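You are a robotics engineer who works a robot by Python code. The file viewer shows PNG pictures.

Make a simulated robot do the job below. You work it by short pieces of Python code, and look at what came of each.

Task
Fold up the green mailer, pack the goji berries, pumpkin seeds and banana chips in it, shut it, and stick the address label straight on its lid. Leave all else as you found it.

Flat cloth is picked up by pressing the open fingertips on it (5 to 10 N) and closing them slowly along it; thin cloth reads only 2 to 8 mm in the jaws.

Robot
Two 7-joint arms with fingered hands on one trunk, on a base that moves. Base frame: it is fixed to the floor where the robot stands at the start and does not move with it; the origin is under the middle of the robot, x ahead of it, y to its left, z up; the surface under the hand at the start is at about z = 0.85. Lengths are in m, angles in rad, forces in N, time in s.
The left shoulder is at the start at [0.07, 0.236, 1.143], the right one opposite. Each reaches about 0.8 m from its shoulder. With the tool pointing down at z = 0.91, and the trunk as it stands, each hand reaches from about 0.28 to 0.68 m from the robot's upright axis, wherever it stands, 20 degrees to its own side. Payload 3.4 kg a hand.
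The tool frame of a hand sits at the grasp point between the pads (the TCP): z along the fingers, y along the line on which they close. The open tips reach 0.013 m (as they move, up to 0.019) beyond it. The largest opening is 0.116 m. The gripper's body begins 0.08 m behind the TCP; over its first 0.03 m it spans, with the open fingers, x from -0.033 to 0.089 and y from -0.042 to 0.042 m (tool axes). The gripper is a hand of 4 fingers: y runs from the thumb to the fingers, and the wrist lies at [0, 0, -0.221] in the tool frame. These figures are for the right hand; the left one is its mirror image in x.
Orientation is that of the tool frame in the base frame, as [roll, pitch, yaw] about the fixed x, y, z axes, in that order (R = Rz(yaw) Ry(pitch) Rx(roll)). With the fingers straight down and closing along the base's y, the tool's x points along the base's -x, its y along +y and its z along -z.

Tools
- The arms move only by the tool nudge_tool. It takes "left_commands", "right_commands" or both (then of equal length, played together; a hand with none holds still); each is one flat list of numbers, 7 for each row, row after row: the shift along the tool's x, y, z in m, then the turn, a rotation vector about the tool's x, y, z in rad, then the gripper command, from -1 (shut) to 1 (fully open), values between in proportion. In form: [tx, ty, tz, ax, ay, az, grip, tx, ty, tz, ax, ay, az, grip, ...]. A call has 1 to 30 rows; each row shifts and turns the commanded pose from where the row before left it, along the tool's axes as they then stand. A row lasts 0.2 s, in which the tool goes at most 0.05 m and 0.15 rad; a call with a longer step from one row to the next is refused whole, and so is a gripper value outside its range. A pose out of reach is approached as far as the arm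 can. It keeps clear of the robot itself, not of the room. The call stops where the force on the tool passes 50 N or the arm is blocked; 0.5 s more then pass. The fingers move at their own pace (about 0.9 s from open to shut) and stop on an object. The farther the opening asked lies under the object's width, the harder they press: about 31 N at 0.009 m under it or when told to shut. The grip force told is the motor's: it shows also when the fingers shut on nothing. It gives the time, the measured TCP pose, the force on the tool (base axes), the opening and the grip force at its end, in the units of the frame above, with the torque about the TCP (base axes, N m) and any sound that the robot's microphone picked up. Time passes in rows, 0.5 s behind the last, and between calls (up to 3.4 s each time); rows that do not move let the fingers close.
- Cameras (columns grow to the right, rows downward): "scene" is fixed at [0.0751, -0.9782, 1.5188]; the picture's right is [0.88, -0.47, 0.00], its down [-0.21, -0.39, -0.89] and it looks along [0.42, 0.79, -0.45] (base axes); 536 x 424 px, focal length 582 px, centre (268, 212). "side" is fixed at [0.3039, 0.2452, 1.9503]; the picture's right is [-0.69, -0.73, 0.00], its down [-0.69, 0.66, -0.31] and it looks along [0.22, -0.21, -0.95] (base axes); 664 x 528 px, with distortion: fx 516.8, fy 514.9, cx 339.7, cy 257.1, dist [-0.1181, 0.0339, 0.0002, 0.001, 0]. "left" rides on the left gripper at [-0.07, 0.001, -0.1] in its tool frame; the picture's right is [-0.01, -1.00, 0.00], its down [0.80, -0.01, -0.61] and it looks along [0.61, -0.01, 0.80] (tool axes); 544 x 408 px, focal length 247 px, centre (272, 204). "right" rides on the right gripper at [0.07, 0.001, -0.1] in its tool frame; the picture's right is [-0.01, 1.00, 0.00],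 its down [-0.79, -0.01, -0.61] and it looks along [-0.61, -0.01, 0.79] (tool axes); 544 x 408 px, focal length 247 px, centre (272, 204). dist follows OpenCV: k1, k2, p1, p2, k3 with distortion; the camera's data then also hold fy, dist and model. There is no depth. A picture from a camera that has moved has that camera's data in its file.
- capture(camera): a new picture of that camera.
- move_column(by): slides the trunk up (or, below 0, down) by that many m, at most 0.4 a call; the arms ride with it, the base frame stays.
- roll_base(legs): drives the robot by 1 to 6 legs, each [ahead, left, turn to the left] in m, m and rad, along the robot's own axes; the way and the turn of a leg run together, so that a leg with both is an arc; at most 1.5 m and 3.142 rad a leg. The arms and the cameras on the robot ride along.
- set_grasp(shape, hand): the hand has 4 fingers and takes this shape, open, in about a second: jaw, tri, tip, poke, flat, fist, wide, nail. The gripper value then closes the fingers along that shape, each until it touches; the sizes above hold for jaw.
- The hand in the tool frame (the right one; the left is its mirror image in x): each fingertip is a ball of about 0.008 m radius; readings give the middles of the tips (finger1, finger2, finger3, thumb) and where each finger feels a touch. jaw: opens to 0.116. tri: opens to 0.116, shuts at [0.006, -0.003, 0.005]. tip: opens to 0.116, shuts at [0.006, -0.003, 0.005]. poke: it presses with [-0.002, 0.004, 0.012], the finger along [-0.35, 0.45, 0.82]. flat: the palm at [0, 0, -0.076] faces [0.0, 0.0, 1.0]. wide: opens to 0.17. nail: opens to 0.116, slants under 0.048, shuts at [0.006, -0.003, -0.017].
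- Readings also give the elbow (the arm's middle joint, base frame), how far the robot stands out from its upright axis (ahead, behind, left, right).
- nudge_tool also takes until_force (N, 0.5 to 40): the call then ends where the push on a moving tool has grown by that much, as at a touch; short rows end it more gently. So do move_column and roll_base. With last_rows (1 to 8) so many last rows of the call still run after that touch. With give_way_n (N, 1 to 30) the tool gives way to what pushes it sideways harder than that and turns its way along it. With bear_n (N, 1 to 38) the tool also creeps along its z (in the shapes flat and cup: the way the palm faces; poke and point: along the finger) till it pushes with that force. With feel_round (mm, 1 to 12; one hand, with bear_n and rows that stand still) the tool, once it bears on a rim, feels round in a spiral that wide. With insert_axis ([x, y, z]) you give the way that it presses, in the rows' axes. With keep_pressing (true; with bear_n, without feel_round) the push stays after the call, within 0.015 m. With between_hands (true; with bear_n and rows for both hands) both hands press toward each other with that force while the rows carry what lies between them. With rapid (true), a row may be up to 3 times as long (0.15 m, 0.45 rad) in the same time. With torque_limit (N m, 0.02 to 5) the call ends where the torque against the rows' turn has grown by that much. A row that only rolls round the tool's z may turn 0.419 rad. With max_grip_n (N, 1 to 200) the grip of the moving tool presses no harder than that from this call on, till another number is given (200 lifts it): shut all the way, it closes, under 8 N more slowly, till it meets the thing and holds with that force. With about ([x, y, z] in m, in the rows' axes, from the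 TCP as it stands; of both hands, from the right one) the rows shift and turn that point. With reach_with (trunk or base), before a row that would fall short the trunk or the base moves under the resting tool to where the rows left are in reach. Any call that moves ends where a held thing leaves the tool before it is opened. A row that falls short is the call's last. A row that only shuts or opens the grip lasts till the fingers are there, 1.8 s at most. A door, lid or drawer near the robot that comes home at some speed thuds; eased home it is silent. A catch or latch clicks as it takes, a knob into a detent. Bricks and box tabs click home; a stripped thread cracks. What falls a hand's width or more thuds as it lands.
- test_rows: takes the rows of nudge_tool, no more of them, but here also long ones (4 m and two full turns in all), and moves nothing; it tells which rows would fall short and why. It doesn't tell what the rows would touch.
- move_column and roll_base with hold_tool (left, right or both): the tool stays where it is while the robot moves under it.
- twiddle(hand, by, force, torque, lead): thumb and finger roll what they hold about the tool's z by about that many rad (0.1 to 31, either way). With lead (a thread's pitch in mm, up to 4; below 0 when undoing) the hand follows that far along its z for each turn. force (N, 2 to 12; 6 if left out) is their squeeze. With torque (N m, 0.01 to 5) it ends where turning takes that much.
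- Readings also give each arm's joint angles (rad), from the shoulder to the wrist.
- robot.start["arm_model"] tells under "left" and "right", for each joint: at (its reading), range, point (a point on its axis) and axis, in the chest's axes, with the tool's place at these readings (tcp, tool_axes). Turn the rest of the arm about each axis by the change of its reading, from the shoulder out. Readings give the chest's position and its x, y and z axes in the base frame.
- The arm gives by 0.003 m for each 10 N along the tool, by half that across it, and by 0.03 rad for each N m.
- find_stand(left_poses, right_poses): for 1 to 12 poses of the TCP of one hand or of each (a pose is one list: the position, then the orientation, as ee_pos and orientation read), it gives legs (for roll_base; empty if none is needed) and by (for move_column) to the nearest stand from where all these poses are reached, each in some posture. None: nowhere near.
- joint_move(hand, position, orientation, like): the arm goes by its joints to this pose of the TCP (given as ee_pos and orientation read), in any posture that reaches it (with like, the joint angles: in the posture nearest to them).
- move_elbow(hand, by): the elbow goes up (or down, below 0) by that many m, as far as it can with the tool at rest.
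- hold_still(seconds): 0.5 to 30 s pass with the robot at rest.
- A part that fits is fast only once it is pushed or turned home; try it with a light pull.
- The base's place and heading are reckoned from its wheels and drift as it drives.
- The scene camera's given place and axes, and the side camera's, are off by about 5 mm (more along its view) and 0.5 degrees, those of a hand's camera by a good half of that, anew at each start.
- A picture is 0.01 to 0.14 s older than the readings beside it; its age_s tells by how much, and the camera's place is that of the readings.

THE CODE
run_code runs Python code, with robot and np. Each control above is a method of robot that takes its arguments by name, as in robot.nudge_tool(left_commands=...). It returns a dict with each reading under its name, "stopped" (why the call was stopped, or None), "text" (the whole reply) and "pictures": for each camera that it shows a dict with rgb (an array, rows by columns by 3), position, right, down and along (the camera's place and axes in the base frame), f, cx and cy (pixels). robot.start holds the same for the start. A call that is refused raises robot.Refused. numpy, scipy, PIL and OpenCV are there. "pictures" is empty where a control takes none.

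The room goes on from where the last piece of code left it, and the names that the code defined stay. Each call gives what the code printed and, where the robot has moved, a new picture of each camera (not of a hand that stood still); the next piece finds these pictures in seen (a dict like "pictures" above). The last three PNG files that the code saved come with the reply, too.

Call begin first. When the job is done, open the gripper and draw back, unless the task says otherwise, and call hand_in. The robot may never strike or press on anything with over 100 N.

Request:
begin()

```text
The code runs in /workdir/runs/start0.
time: 0.0
left_ee_pos: [0.4655, 0.2322, 1.1059]
left_orientation: [3.141, -0.001, -3.141]
left_wrist_force: [0.3, -0.9, 0.4]
left_torque: [-0.02, 0.0, -0.02]
left_opening: 0.1161
left_gripper_force: 0.1
left_shape: jaw
left_fingertips: [[-0.0183, 0.0665, 0.0045], [0.0193, 0.0665, 0.0048], [0.0184, -0.0653, 0.0046], [-0.0185, -0.0657, 0.0048]]
left_joint angles: [1.784, 0.843, -1.271, 1.648, -1.379, 2.011, -0.702]
left_elbow: [0.2644, 0.4205, 1.1933]
right_ee_pos: [0.4494, -0.2066, 1.0798]
right_orientation: [-3.141, -0.003, 3.141]
right_wrist_force: [-0.2, 0.6, 0.1]
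right_torque: [0.05, 0.0, 0.02]
right_opening: 0.1159
right_gripper_force: 0.0
right_shape: jaw
right_fingertips: [[0.0185, 0.0661, 0.0055], [-0.0187, 0.0664, 0.0049], [-0.0186, -0.0658, 0.0051], [0.019, -0.0659, 0.0047]]
right_joint angles: [1.637, 0.827, -1.157, 1.778, -1.422, 2.011, 2.564]
right_elbow: [0.2738, -0.4213, 1.168]
trunk travel left (down, up): [-0.65, 0.29]
robot x, y, heading: [-0.0003, -0.0014, 0.003]
stands out: [0.562, 0.263, 0.494, 0.493]
chest position: [0.0038, -0.001, 1.1435]
chest axes: [[1.0, 0.0, -0.0029], [0.0, 1.0, -0.0001], [0.0029, 0.0001, 1.0]]
at 0 s; pictures: scene, right, left, side
```

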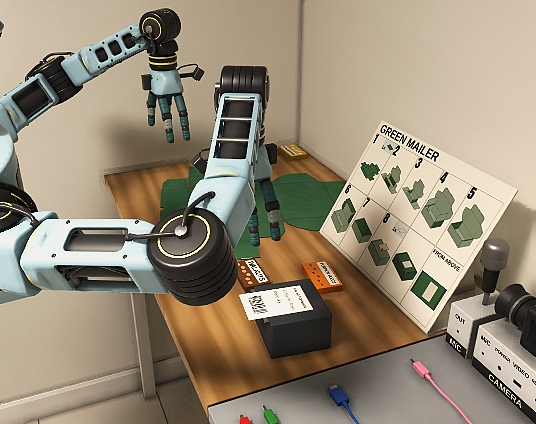

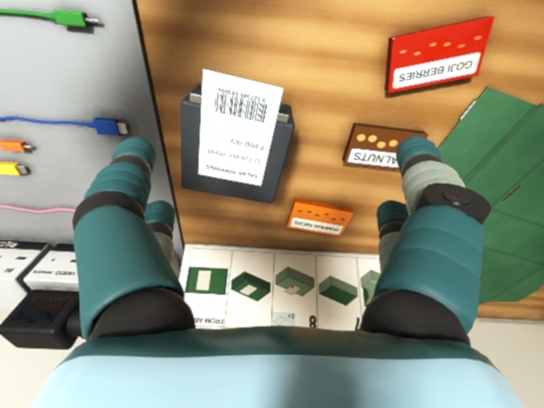

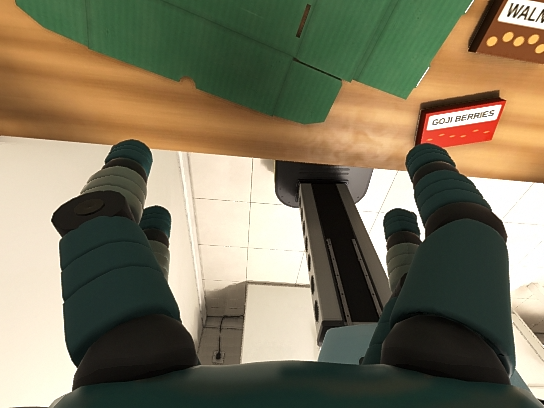

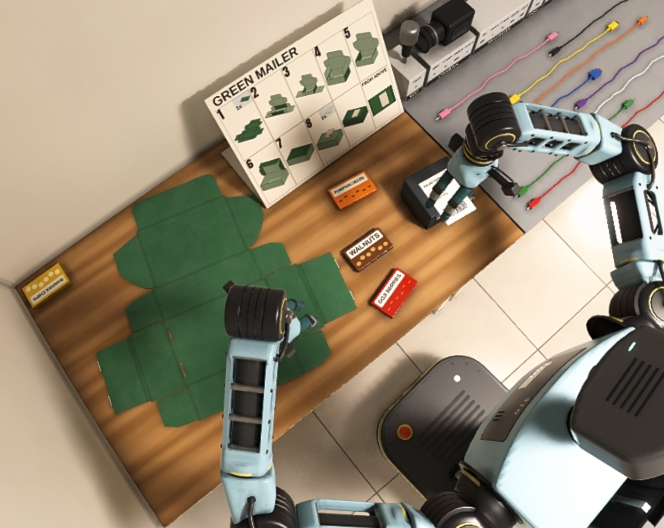

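```python
from PIL import Image
import cv2
print(robot.start.keys())
for k,v in robot.start['pictures'].items():
    print(k,{a:(b if a!='rgb' else b.shape) for a,b in v.items()})
def crop(pic,box,s,name):
    im=Image.fromarray(pic['rgb'] if isinstance(pic,dict) else pic).crop(box)
    im=im.resize((int(im.width*s),int(im.height*s)),Image.LANCZOS); im.save(name)
P=robot.start['pictures']
crop(P['scene'],(310,110,530,340),4.5,'a.png')
crop(P['side'],(190,0,420,220),4.5,'b.png')
crop(P['side'],(0,150,430,450),2.6,'c.png')
print(robot.start['arm_model'])
```

```text
dict_keys(['stopped', 'text', 'time', 'left_ee_pos', 'left_orientation', 'left_wrist_force', 'left_torque', 'left_opening', 'left_gripper_force', 'left_shape', 'left_fingertips', 'left_joint angles', 'left_elbow', 'right_ee_pos', 'right_orientation', 'right_wrist_force', 'right_torque', 'right_opening', 'right_gripper_force', 'right_shape', 'right_fingertips', 'right_joint angles', 'right_elbow', 'trunk travel left (down, up)', 'robot x, y, heading', 'stands out', 'chest position', 'chest axes', 'pictures', 'arm_model'])
scene {'position': array([ 0.0751, -0.9782,  1.5188]), 'right': array([ 0.8832, -0.4691,  0.    ]), 'down': array([-0.2097, -0.3949, -0.8945]), 'along': array([ 0.4196,  0.79  , -0.4471]), 'f': 582.5, 'cx': 268.0, 'cy': 212.0, 'age_s': 0.127, 'rgb': (424, 536, 3)}
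right {'position': array([ 0.3787, -0.2055,  1.1766]), 'right': array([ 8.8e-03,  1.0e+00, -3.0e-04]), 'down': array([ 0.7957, -0.0068,  0.6056]), 'along': array([ 0.6055, -0.0056, -0.7957]), 'f': 247.0, 'cx': 272.0, 'cy': 204.0, 'age_s': 0.113, 'rgb': (408, 544, 3)}
left {'position': array([0.5364, 0.2336, 1.205 ]), 'right': array([ 0.009 , -1.    , -0.0016]), 'down': array([-0.7948, -0.0082,  0.6068]), 'along': array([-0.6068, -0.0042, -0.7949]), 'f': 247.0, 'cx': 272.0, 'cy': 204.0, 'age_s': 0.127, 'rgb': (408, 544, 3)}
side {'position': array([0.3039, 0.2452, 1.9503]), 'right': array([-0.6887, -0.7251,  0.    ]), 'down': array([-0.6897,  0.655 , -0.3087]), 'along': array([ 0.2238, -0.2126, -0.9512]), 'f': 516.8, 'cx': 339.7, 'cy': 257.1, 'fy': 514.9, 'dist': array([-0.1181,  0.0339,  0.0002,  0.001 ,  0.    ]), 'model': 'radial', 'age_s': 0.108, 'rgb': (528, 664, 3)}
{'left': {'at': [1.78373, 0.84282, -1.27112, 1.64724, -1.37864, 2.01097, -0.70145], 'range': [[-1.15192, 2.96706], [-0.40143, 2.56563], [-2.56563, 2.56563], [0.03491, 2.51327], [-2.86234, 2.86234], [-2.00713, 2.00713], [-3.00197, 3.00197]], 'point': [[0.0667, 0.1691, 0.0003], [0.0667, 0.236, 0.0003], [0.12, 0.2973, 0.012], [0.2626, 0.422, 0.0519], [0.3391, 0.3748, 0.0986], [0.4592, 0.2322, 0.1871], [0.4594, 0.2322, 0.1321]], 'axis': [[0.0, -1.0, -0.0001], [-0.2142, -0.0001, 0.9768], [-0.6499, -0.7465, -0.1426], [0.4199, -0.1963, -0.8861], [-0.582, 0.6909, -0.4289], [0.7638, 0.6455, 0.0035], [-0.0046, 0.0, 1.0]], 'slides': [False, False, False, False, False, False, False], 'tcp': [0.4602, 0.2322, -0.0343], 'tool_axes': [[-1.0, -0.0002, -0.0046], [-0.0002, 1.0, 0.0], [0.0046, 0.0, -1.0]]}, 'right': {'at': [1.63677, 0.82798, -1.15715, 1.77814, -1.42244, 2.01079, 2.56319], 'range': [[-1.15192, 2.96706], [-0.40143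, 2.56563], [-2.56563, 2.56563], [0.03491, 2.51327], [-2.86234, 2.86234], [-2.00713, 2.00713], [-3.00197, 3.00197]], 'point': [[0.0667, -0.1693, 0.0003], [0.0667, -0.2362, 0.0003], [0.122, -0.2966, 0.0041], [0.2697, -0.4199, 0.0258], [0.3403, -0.3633, 0.0714], [0.4419, -0.2069, 0.1598], [0.4422, -0.2069, 0.1048]], 'axis': [[0.0, -1.0, -0.0001], [0.0689, 0.0001, -0.9976], [0.6747, -0.7366, 0.0465], [-0.3585, -0.2719, 0.8931], [0.4925, 0.7576, 0.4283], [-0.8374, 0.5466, -0.0042], [0.0049, -0.0001, -1.0]], 'slides': [False, False, False, False, False, False, False], 'tcp': [0.443, -0.207, -0.0616], 'tool_axes': [[-1.0, -0.0001, -0.0049], [-0.0001, 1.0, -0.0001], [0.0049, -0.0001, -1.0]]}}
at 0 s; pictures: a.png, b.png, c.png
```

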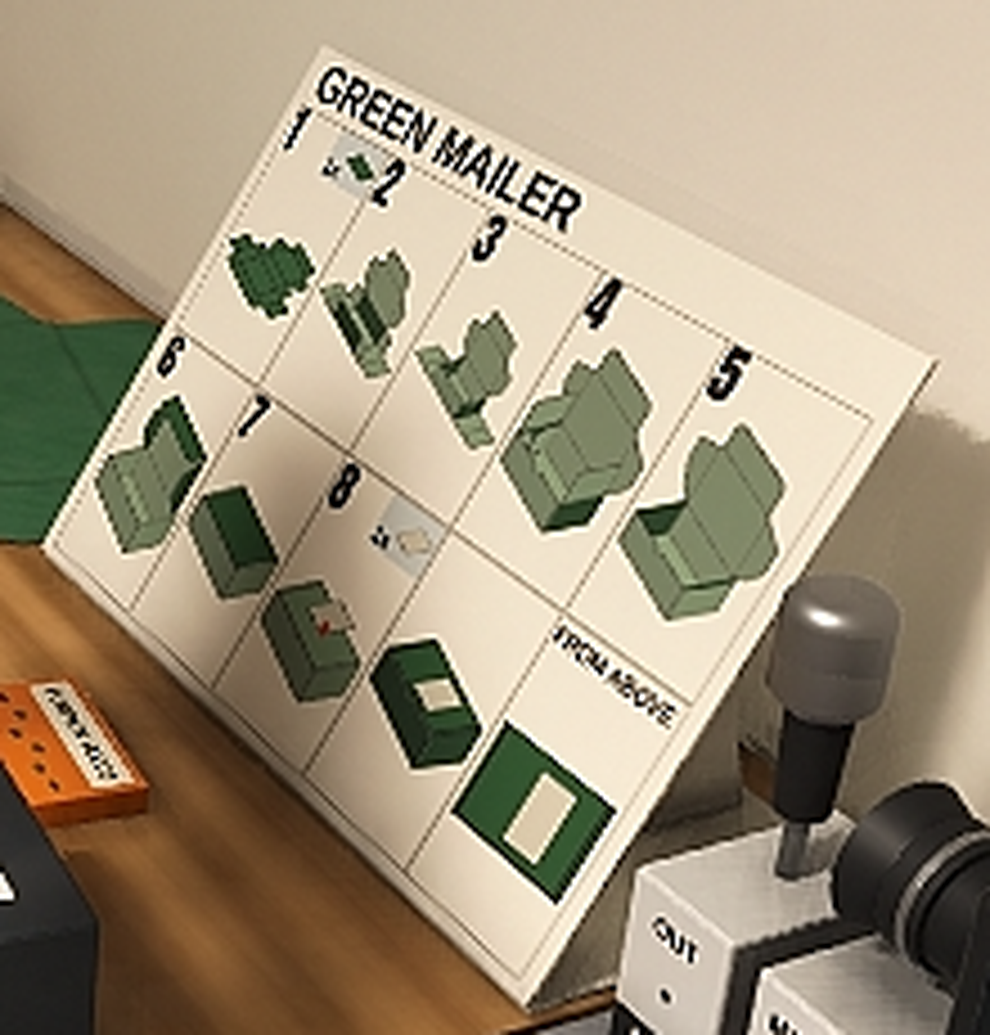

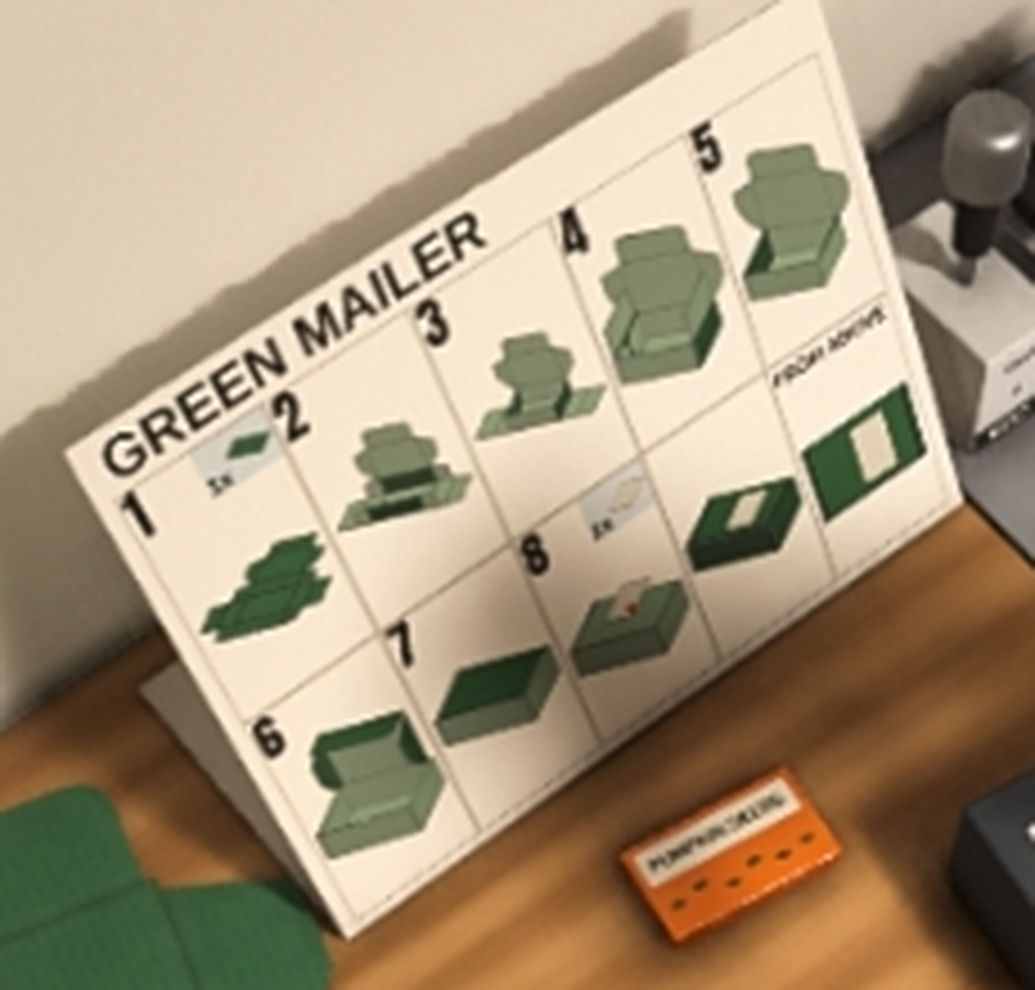

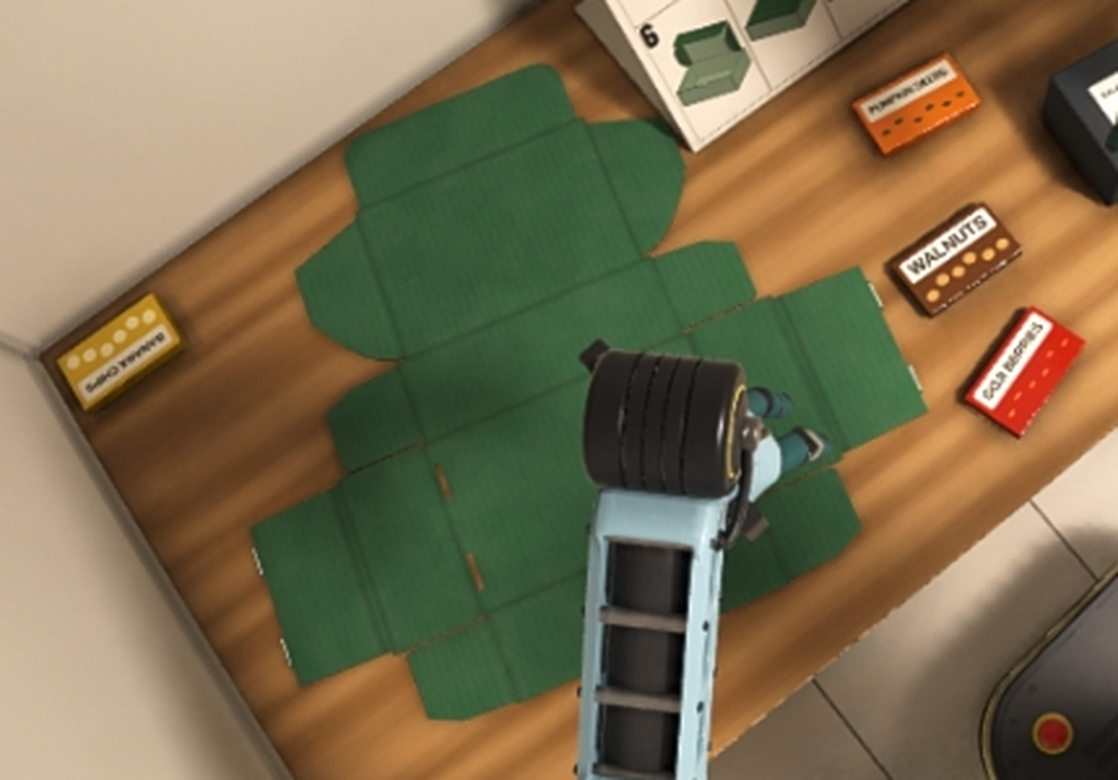

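```python
from scipy.spatial.transform import Rotation as Rot
from PIL import ImageDraw
np.set_printoptions(precision=4,suppress=True,linewidth=160)
def camR(p): return np.array([p['right'],p['down'],p['along']])
def proj(p,X):
    X=np.asarray(X,float); c=(X-p['position'])@camR(p).T
    x=c[...,0]/c[...,2]; y=c[...,1]/c[...,2]
    if 'dist' in p:
        k1,k2,p1,p2,k3=p['dist']; r2=x*x+y*y; k=1+k1*r2+k2*r2**2+k3*r2**3
        x,y=x*k+2*p1*x*y+p2*(r2+2*x*x), y*k+p1*(r2+2*y*y)+2*p2*x*y
    return np.stack([p['f']*x+p['cx'],p.get('fy',p['f'])*y+p['cy']],-1)
def ray(p,u,v):
    if 'dist' in p:
        K=np.array([[p['f'],0,p['cx']],[0,p.get('fy',p['f']),p['cy']],[0,0,1]])
        x,y=cv2.undistortPoints(np.array([[[u,v]]],float),K,np.array(p['dist']))[0,0]
    else: x=(u-p['cx'])/p['f']; y=(v-p['cy'])/p['f']
    d=np.array([x,y,1])@camR(p); return d/np.linalg.norm(d)
def onz(p,u,v,z=0.85):
    d=ray(p,u,v); return p['position']+d*(z-p['position'][2])/d[2]
def tri(obs):
    A=np.zeros((3,3));b=np.zeros(3)
    for p,u,v in obs:
        d=ray(p,u,v);M=np.eye(3)-np.outer(d,d);A+=M;b+=M@p['position']
    X=np.linalg.solve(A,b)
    return X,[np.round(proj(p,X)-[u,v],1) for p,u,v in obs]
def topmap(p,x0,x1,y0,y1,z=0.85,res=0.001,name=None,grid=0.05):
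    # up = +x, left=+y
    xs=np.arange(x1,x0,-res); ys=np.arange(y1,y0,-res)
    X,Y=np.meshgrid(xs,ys,indexing='ij'); pts=np.stack([X,Y,np.full_like(X,z)],-1)
    uv=proj(p,pts).astype(np.float32)-0.5
    depth=(pts-p['position'])@p['along']
    uv[depth<0.01]=-100
    im=cv2.remap(p['rgb'],uv[...,0],uv[...,1],cv2.INTER_CUBIC)
    im=Image.fromarray(im); d=ImageDraw.Draw(im)
    if grid:
      for x in np.arange(np.ceil(x0/grid)*grid,x1,grid):
        r=(x1-x)/res; d.line([(0,r),(12,r)],fill=(255,255,255)); d.text((14,r-5),'%.2f'%x,fill=(255,255,255))
        for y in np.arange(np.ceil(y0/grid)*grid,y1,grid):
            c=(y1-y)/res; d.line([(c-3,r),(c+3,r)],fill=(255,255,0)); d.line([(c,r-3),(c,r+3)],fill=(255,255,0))
      for y in np.arange(np.ceil(y0/grid)*grid,y1,grid):
        c=(y1-y)/res; d.line([(c,0),(c,12)],fill=(255,255,255)); d.text((c-10,14),'%.2f'%y,fill=(255,255,255))
    if name: im.save(name)
    return im
topmap(P['side'],0.25,1.0,-0.45,0.8,name='a.png')
S=dict(robot.start)
```

```text
at 0 s; pictures: a.png
```

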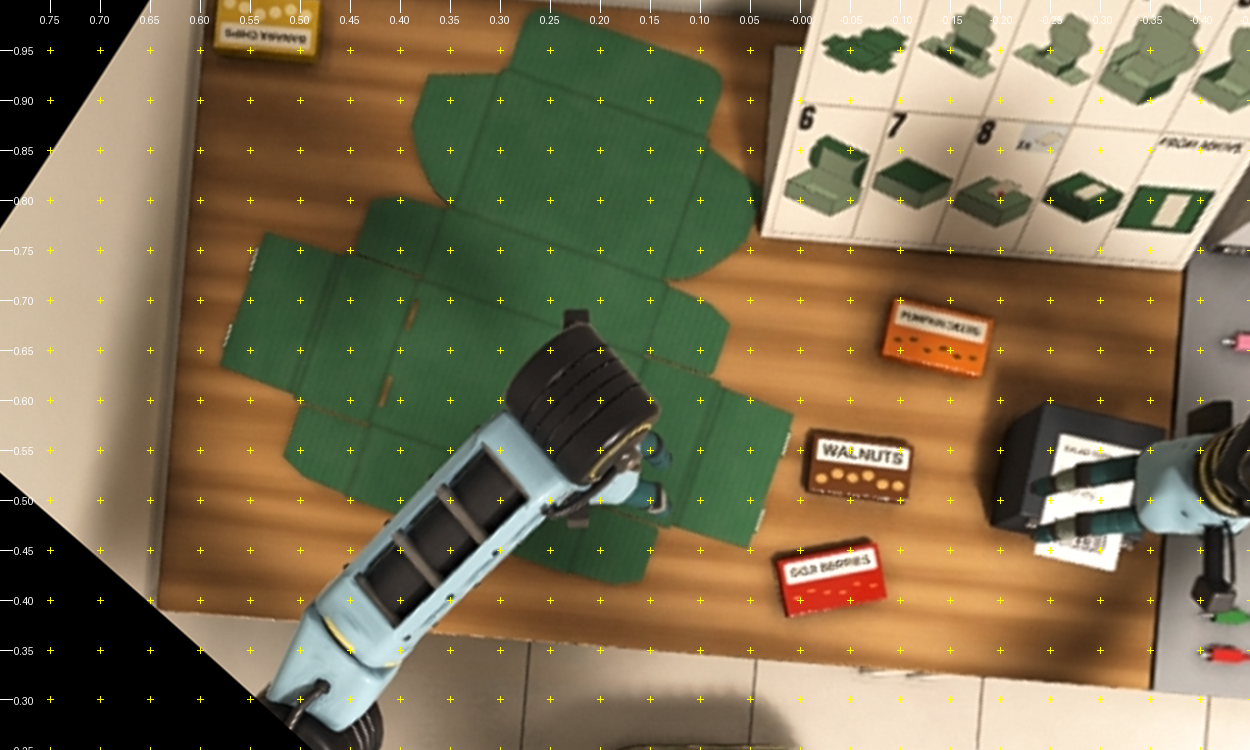

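```python
import time as _t
GR={'left':1.0,'right':1.0}
def upd(r):
    global S
    S.update({k:v for k,v in r.items() if k!='pictures'}); return r
def pose(h): return np.array(S[h+'_ee_pos'],float), Rot.from_euler('xyz',S[h+'_orientation']).as_matrix()
def Rz(d): return Rot.from_euler('z',d,degrees=True).as_matrix()
def Ry(d): return Rot.from_euler('y',d,degrees=True).as_matrix()
def Rx(d): return Rot.from_euler('x',d,degrees=True).as_matrix()
def Rv(ax,d): ax=np.array(ax,float); return Rot.from_rotvec(ax/np.linalg.norm(ax)*np.radians(d)).as_matrix()
DOWN=np.diag([-1.,1,-1])
def eul(R): return list(Rot.from_matrix(R).as_euler('xyz'))
def g_of(w): return float(np.clip(2*w/0.116-1,-1,1))
def nseg(a,b,step,astep):
    return max(1,int(np.ceil(np.linalg.norm(b[0]-a[0])/step-1e-6)),int(np.ceil(Rot.from_matrix(a[1].T@b[1]).magnitude()/astep-1e-6)))
def interp(a,b,n):
    rv=Rot.from_matrix(a[1].T@b[1]).as_rotvec()
    return [(a[0]+(b[0]-a[0])*i/n, a[1]@Rot.from_rotvec(rv*i/n).as_matrix(), b[2]) for i in range(1,n+1)]
def torows(start,ps):
    rows=[];p,R=start[:2]
    for q,Q,g in ps:
        rows+=list(R.T@(q-p))+list(Rot.from_matrix(R.T@Q).as_rotvec())+[g]; p,R=q,Q
    return [float(x) for x in rows]
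def fill(h,w,prev):
    w=list(w)+[None]*(3-len(w))
    return (np.array(w[0],float) if w[0] is not None else prev[0], w[1] if w[1] is not None else prev[1], w[2] if w[2] is not None else prev[2])
def brief(r,hs=('left','right')):
    out='t=%.1f'%r['time']
    if r.get('stopped'): out+=' STOP:'+str(r['stopped'])
    for h in hs:
        if h+'_ee_pos' in r: out+='\n %s p=%s o=%s F=%s T=%s open=%.4f gf=%s elbow=%s'%(h[0],np.array(r[h+'_ee_pos']),np.round(np.degrees(r[h+'_orientation']),1),r[h+'_wrist_force'],r[h+'_torque'],r[h+'_opening'],r[h+'_gripper_force'],r[h+'_elbow'])
    std=set(robot.start.keys())
    for k,v in r.items():
        if k not in std: out+='\n  %s: %s'%(k,v)
    print(out)
def plan(L=None,R=None,step=0.03,astep=0.12):
    W={h:w for h,w in (('left',L),('right',R)) if w is not None}
    st={h:(*pose(h),GR[h]) for h in W}; cur=dict(st); ps={h:[] for h in W}
    n=max(len(w) for w in W.values())
    for i in range(n):
        nx={h:(fill(h,W[h][i],cur[h]) if i<len(W[h]) else cur[h]) for h in W}
        k=max(nseg(cur[h],nx[h],step,astep) for h in W)
        for h in W: ps[h]+=interp(cur[h],nx[h],k)
        cur=nx
    return st,ps
def mv(L=None,R=None,step=0.03,astep=0.12,quiet=False,**kw):
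    st,ps=plan(L,R,step,astep); n=len(next(iter(ps.values())))
    for i in range(0,n,30):
        args={h+'_commands':torows(st[h] if i==0 else ps[h][i-1],ps[h][i:i+30]) for h in ps}
        r=upd(robot.nudge_tool(**args,**kw))
        for h in ps: GR[h]=ps[h][min(i+29,n-1)][2]
        if r.get('stopped'): break
    if not quiet or r.get('stopped'): brief(r,list(ps))
    return r
def test(L=None,R=None):
    st,ps=plan(L,R,4,3.0)
    r=robot.test_rows(**{h+'_commands':torows(st[h],ps[h]) for h in ps}); print(r['text']); return r
def cap(c):
    return robot.capture(camera=c)['pictures'][c]
test(R=[([0.62,-0.17,1.08],Ry(-40)@DOWN)])
r=mv(R=[([0.62,-0.17,1.08],Ry(-40)@DOWN)])
print(r['text'])
print(r['pictures'].keys())
```

```text
every row is in reach
right fingertips at the last pose, as now bent (base frame): [[0.607, -0.104, 1.064], [0.636, -0.104, 1.089], [0.636, -0.236, 1.089], [0.607, -0.236, 1.064]]
t=2.5
 r p=[ 0.6188 -0.1706  1.0795] o=[-179.9   40.2 -179.7] F=[-0.4, 0.0, -0.1] T=[0.01, -0.01, 0.0] open=0.1159 gf=0.0 elbow=[0.2907, -0.4001, 1.1736]
  right joints allow a turn about the tool's z of: [0.524, -5.585]
time: 2.5
left_ee_pos: [0.4658, 0.2323, 1.106]
left_orientation: [3.141, -0.001, -3.141]
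left_wrist_force: [-0.4, 0.2, 0.0]
left_torque: [0.0, -0.03, -0.01]
left_opening: 0.1161
left_gripper_force: 0.1
left_shape: jaw
left_fingertips: [[-0.0183, 0.0665, 0.0045], [0.0193, 0.0665, 0.0048], [0.0184, -0.0653, 0.0046], [-0.0185, -0.0657, 0.0048]]
left_joint angles: [1.789, 0.838, -1.269, 1.639, -1.377, 2.018, -0.702]
left_elbow: [0.2665, 0.4208, 1.1917]
right_ee_pos: [0.6188, -0.1706, 1.0795]
right_orientation: [-3.139, 0.701, -3.137]
right_wrist_force: [-0.4, 0.0, -0.1]
right_torque: [0.01, -0.01, 0.0]
right_opening: 0.1159
right_gripper_force: 0.0
right_shape: jaw
right_fingertips: [[0.0185, 0.0661, 0.0055], [-0.0187, 0.0664, 0.0049], [-0.0186, -0.0658, 0.0051], [0.019, -0.0659, 0.0047]]
right_joint angles: [1.684, 0.742, -1.375, 1.712, -2.028, 1.422, 2.531]
right_elbow: [0.2907, -0.4001, 1.1736]
right joints allow a turn about the tool's z of: [0.524, -5.585]
trunk travel left (down, up): [-0.65, 0.29]
robot x, y, heading: [-0.0003, -0.0014, 0.003]
stands out: [0.649, 0.263, 0.493, 0.469]
chest position: [0.0027, 0.0011, 1.1402]
chest axes: [[1.0, 0.0, -0.003], [0.0, 1.0, -0.0002], [0.003, 0.0002, 1.0]]
dict_keys([])
at 2 s; pictures: scene, right, side
```

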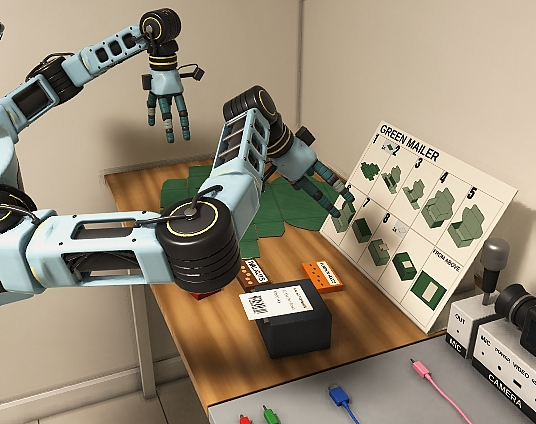

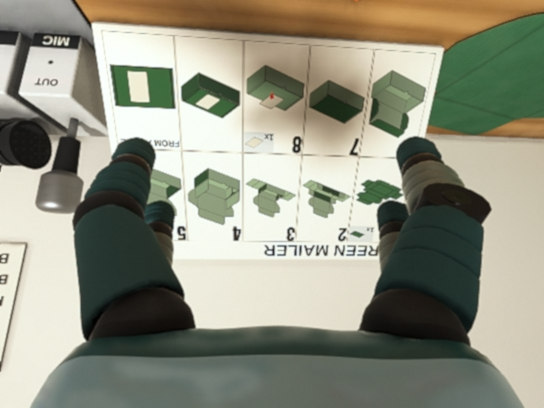

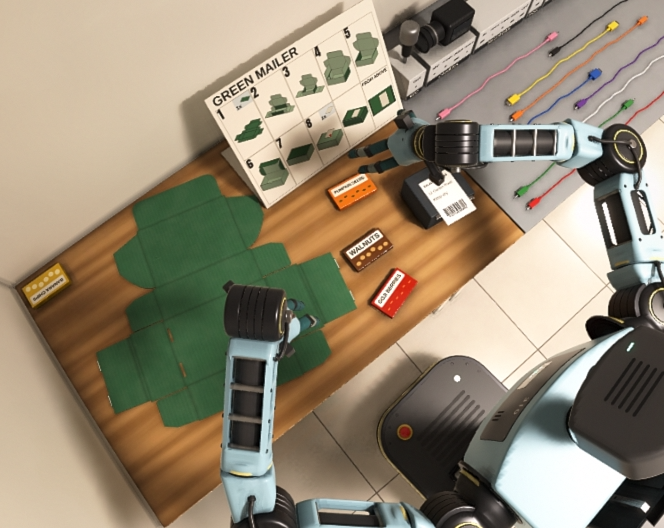

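```python
test(R=[([0.73,-0.19,1.07],Ry(-30)@DOWN)])
r=mv(R=[([0.73,-0.19,1.07],Ry(-30)@DOWN)])
p=cap('right')
Image.fromarray(p['rgb']).rotate(180).crop((40,100,504,408)).resize((1392,924),Image.LANCZOS).save('a.png')
```

```text
every row is in reach
right fingertips at the last pose, as now bent (base frame): [[0.716, -0.124, 1.057], [0.749, -0.124, 1.076], [0.749, -0.256, 1.076], [0.716, -0.256, 1.057]]
t=3.9
 r p=[ 0.7314 -0.1915  1.0699] o=[179.9  29.9 179.7] F=[0.7, -1.0, 0.2] T=[0.0, 0.05, 0.04] open=0.1159 gf=0.1 elbow=[0.3379, -0.2798, 1.1877]
  right joints allow a turn about the tool's z of: [1.047, -4.887]
at 4 s; pictures: scene, right, side, a.png
```

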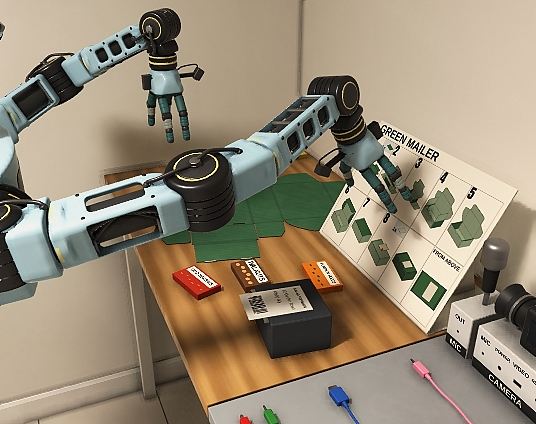

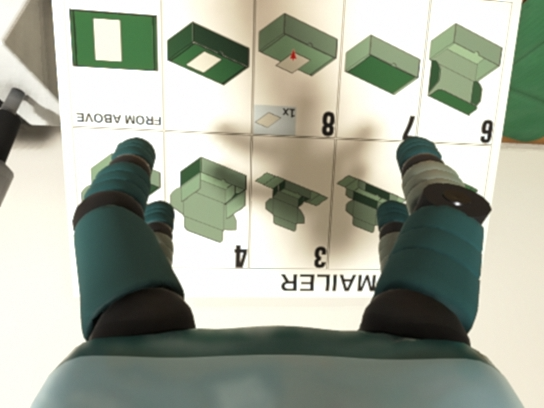

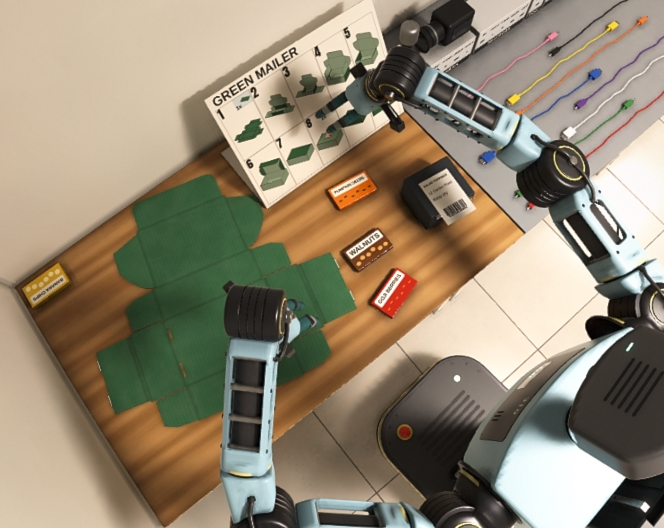

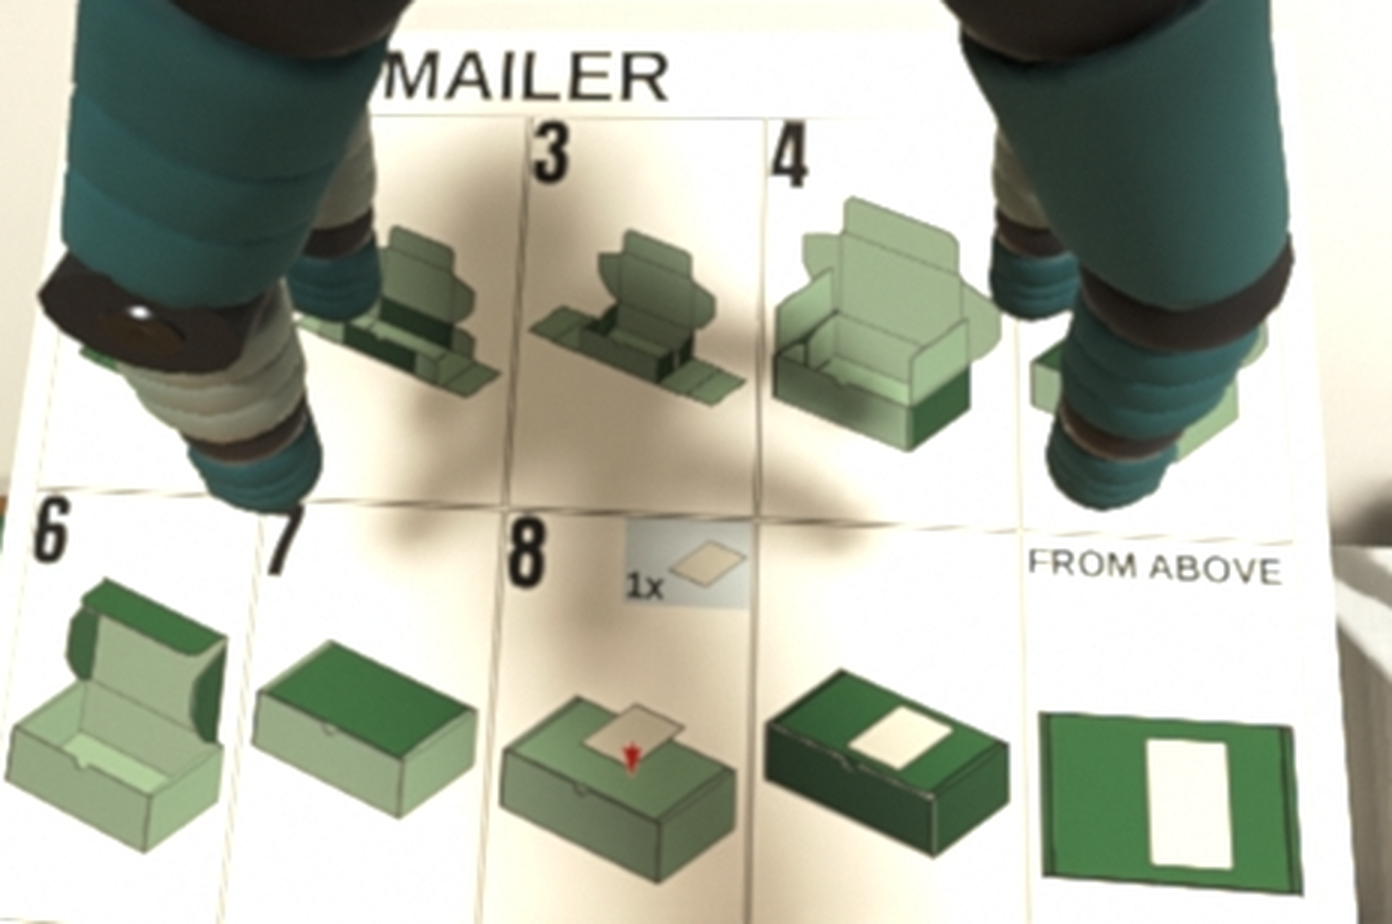

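```python
r=mv(R=[([0.45,-0.25,1.10],DOWN)], L=[([0.30,0.10,1.15],DOWN)])
p=cap('side'); P0=p
topmap(p,0.33,1.05,-0.15,0.68,res=0.0007,name='a.png')
```

```text
t=7.0
 l p=[0.2992 0.0999 1.1506] o=[ 180.    -0.1 -180. ] F=[-0.5, 0.4, -0.3] T=[0.0, 0.0, 0.0] open=0.1161 gf=0.0 elbow=[0.2555, 0.3889, 1.2794]
 r p=[ 0.4498 -0.2494  1.1003] o=[180.    0.2 180. ] F=[0.7, 0.3, 0.8] T=[0.01, -0.04, -0.03] open=0.1159 gf=0.0 elbow=[0.2363, -0.4422, 1.2195]
  left joints allow a turn about the tool's z of: [2.967, -3.491]
  right joints allow a turn about the tool's z of: [0.524, -5.411]
at 7 s; pictures: scene, right, left, side, a.png
```

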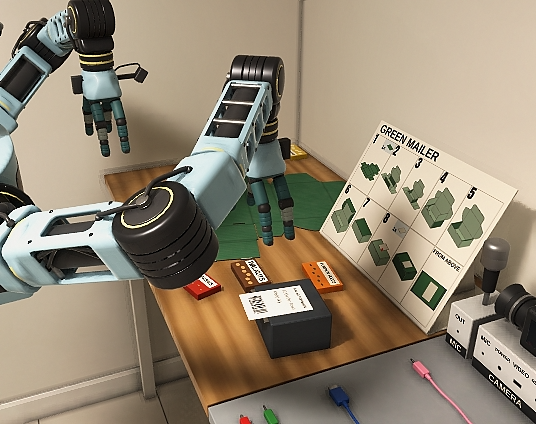

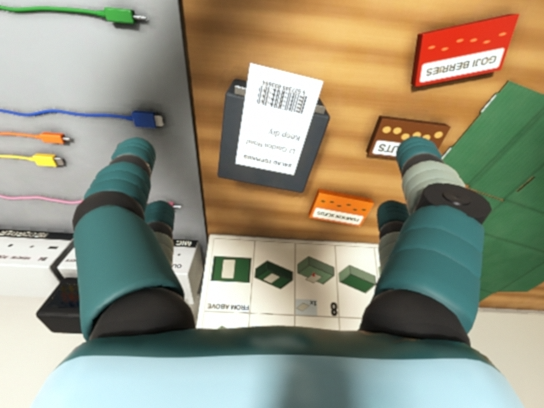

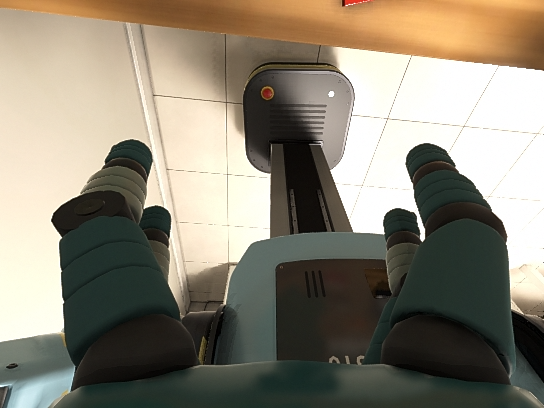

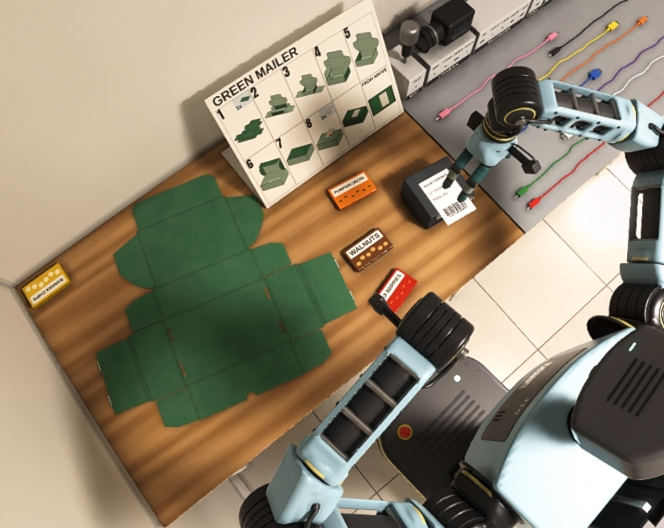

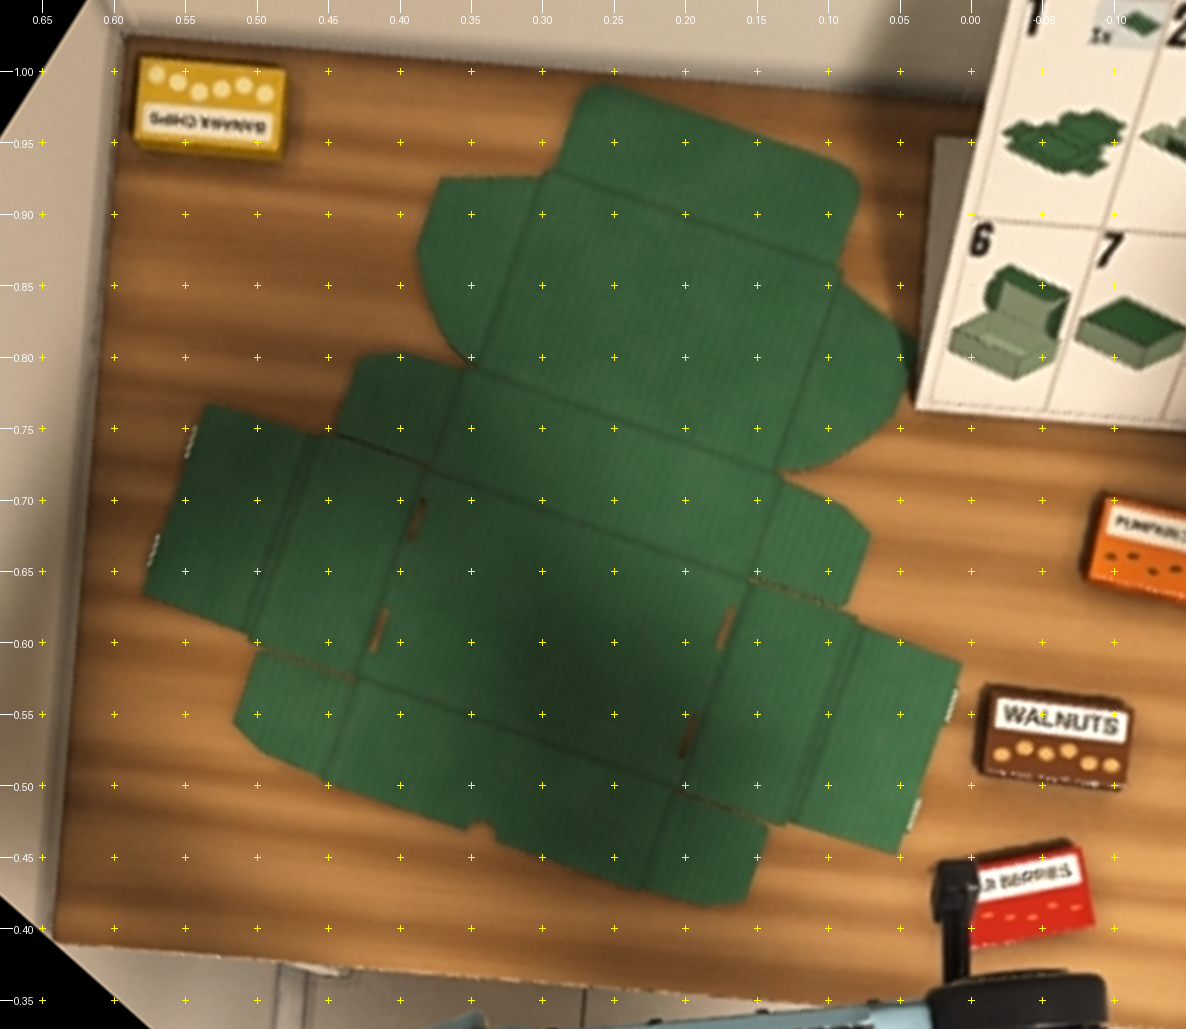

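```python
pl=seen['left']
for uv in [(141,25),(163,160),(186,290)]: print(onz(pl,*uv,z=0))
for uv in [(128,25),(152,160)]: print(onz(pl,*uv,z=0.08))
def px(c,r): return np.array([1.05-r*0.0007,0.68-c*0.0007])
FL,FR,BR,BL=px(358,680),px(679,790),px(749,579),px(429,466)
print(FL,FR,BR,BL, np.linalg.norm(FL-FR),np.linalg.norm(BL-BR),np.linalg.norm(FL-BL),np.linalg.norm(FR-BR))
c=(FL+FR+BR+BL)/4; e=(FL-FR+BL-BR); yaw=np.degrees(np.arctan2(e[1],e[0]))-90; print(c,yaw)
def boxmap(p,c,yaw,x0,x1,y0,y1,z=0.852,res=0.0006,name=None,grid=0.05):
    R=Rz(yaw)
    q=dict(p); q['position']=R.T@(p['position']-np.array([c[0],c[1],0]))
    for k in ('right','down','along'): q[k]=R.T@p[k]
    return topmap(q,x0,x1,y0,y1,z,res,name,grid)
boxmap(P0,c,yaw,-0.2,0.4,-0.33,0.33,name='a.png',res=0.0005)
```

```text
[0.3322 0.641  0.    ]
[-0.2818  0.7092  0.    ]
[-1.534   0.8327  0.    ]
[0.3341 0.6564 0.08  ]
[-0.2407  0.7281  0.08  ]
[0.574  0.4294] [0.497  0.2047] [0.6447 0.1557] [0.7238 0.3797] 0.2375270300407935 0.23755590920875863 0.1578294332499486 0.15561584109595017
[0.6099 0.2924] -19.18247482434907
at 7 s; pictures: a.png
```

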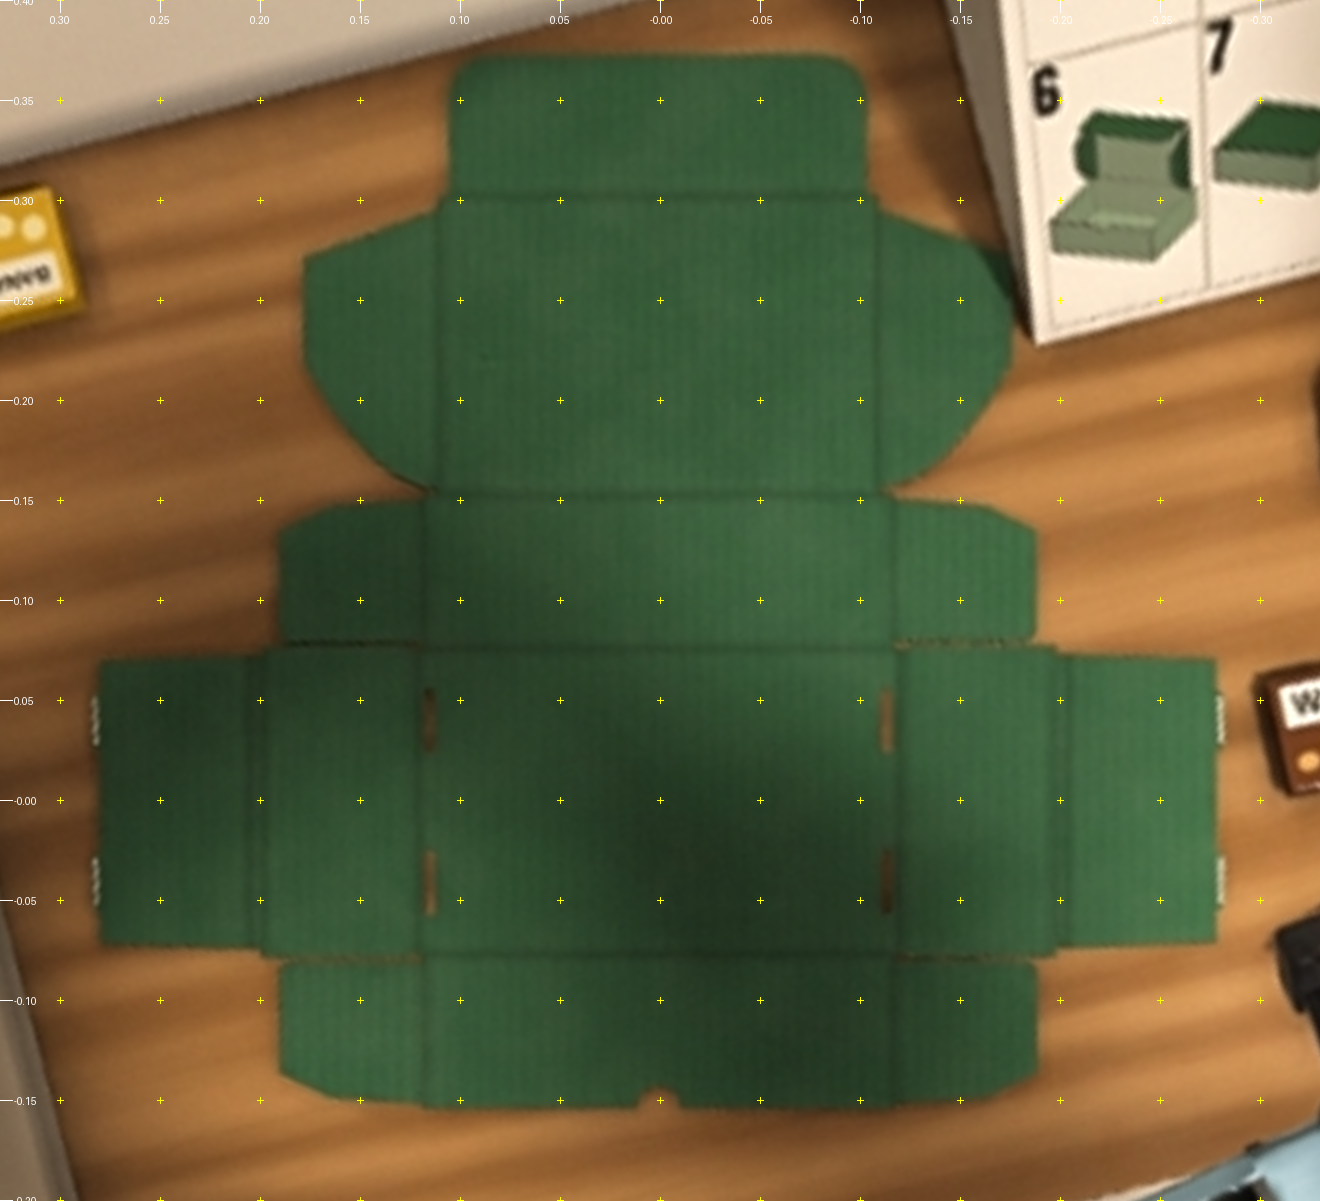

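```python
ims=[];ims2=[]
for sh,g in [('nail',1),('nail',-0.3),('nail',-1),('jaw',-1),('poke',1),('flat',1),('fist',1),('tip',-1)]:
    if S['right_shape']!=sh:
        r=upd(robot.set_grasp(shape=sh,hand='right')); GR['right']=1
    if g!=1: r=mv(R=[(None,None,g)],quiet=True)
    print(sh,g,r['right_opening'],r['right_fingertips'],r['right_ee_pos'])
    a=cap('right'); b=cap('scene')
    ims.append(Image.fromarray(a['rgb']).resize((408,306)))
    ims2.append(Image.fromarray(b['rgb']).crop((215,130,335,260)).resize((396,429),Image.LANCZOS))
def sheet(ims,n,name):
    w=max(i.width for i in ims);h=max(i.height for i in ims)
    o=Image.new('RGB',(w*n,h*((len(ims)+n-1)//n)))
    for k,i in enumerate(ims): o.paste(i,((k%n)*w,(k//n)*h))
    o.save(name)
sheet(ims,4,'a.png');sheet(ims2,4,'b.png')
```

```text
nail 1 0.1159 [[0.0185, 0.0661, 0.0055], [-0.0187, 0.0664, 0.0049], [-0.0186, -0.0658, 0.0051], [0.019, -0.0659, 0.0047]] [0.4493, -0.2483, 1.1012]
nail -0.3 0.0393 [[0.0191, 0.0254, -0.0159], [-0.0188, 0.0263, -0.015], [-0.0185, -0.0259, -0.0157], [0.0184, -0.0269, -0.0161]] [0.4493, -0.2483, 1.1012]
nail -1 0.0 [[0.0192, 0.0064, -0.0181], [-0.0195, 0.0047, -0.0187], [-0.0197, -0.0054, -0.0192], [0.0188, -0.0031, -0.0175]] [0.4493, -0.2483, 1.1012]
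jaw -1 0.0 [[0.0189, 0.0068, 0.0056], [-0.0187, 0.0083, 0.0052], [-0.0196, -0.0072, 0.0051], [0.0189, -0.0062, 0.0051]] [0.4493, -0.2483, 1.1012]
poke 1 0.0 [[0.0193, 0.012, -0.0184], [-0.019, 0.0124, -0.0181], [-0.0186, -0.0113, -0.0172], [0.0027, 0.0032, 0.0051]] [0.4493, -0.2483, 1.1012]
flat 1 0.0 [[0.019, 0.0178, 0.0134], [-0.0194, 0.0103, 0.0122], [-0.0183, -0.0101, 0.013], [0.0094, 0.0172, 0.0027]] [0.4493, -0.2483, 1.1012]
fist 1 0.0 [[0.0194, -0.0149, 0.0012], [-0.019, 0.0005, 0.0101], [-0.0191, -0.0074, 0.0119], [0.0083, -0.0019, 0.0062]] [0.4493, -0.2484, 1.1012]
tip -1 0.0 [[0.0189, 0.0075, 0.005], [-0.019, 0.0067, 0.0047], [-0.0197, -0.0058, 0.0053], [0.0179, -0.004, 0.0046]] [0.4493, -0.2483, 1.1012]
at 27 s; pictures: scene, right, side, a.png, b.png
```

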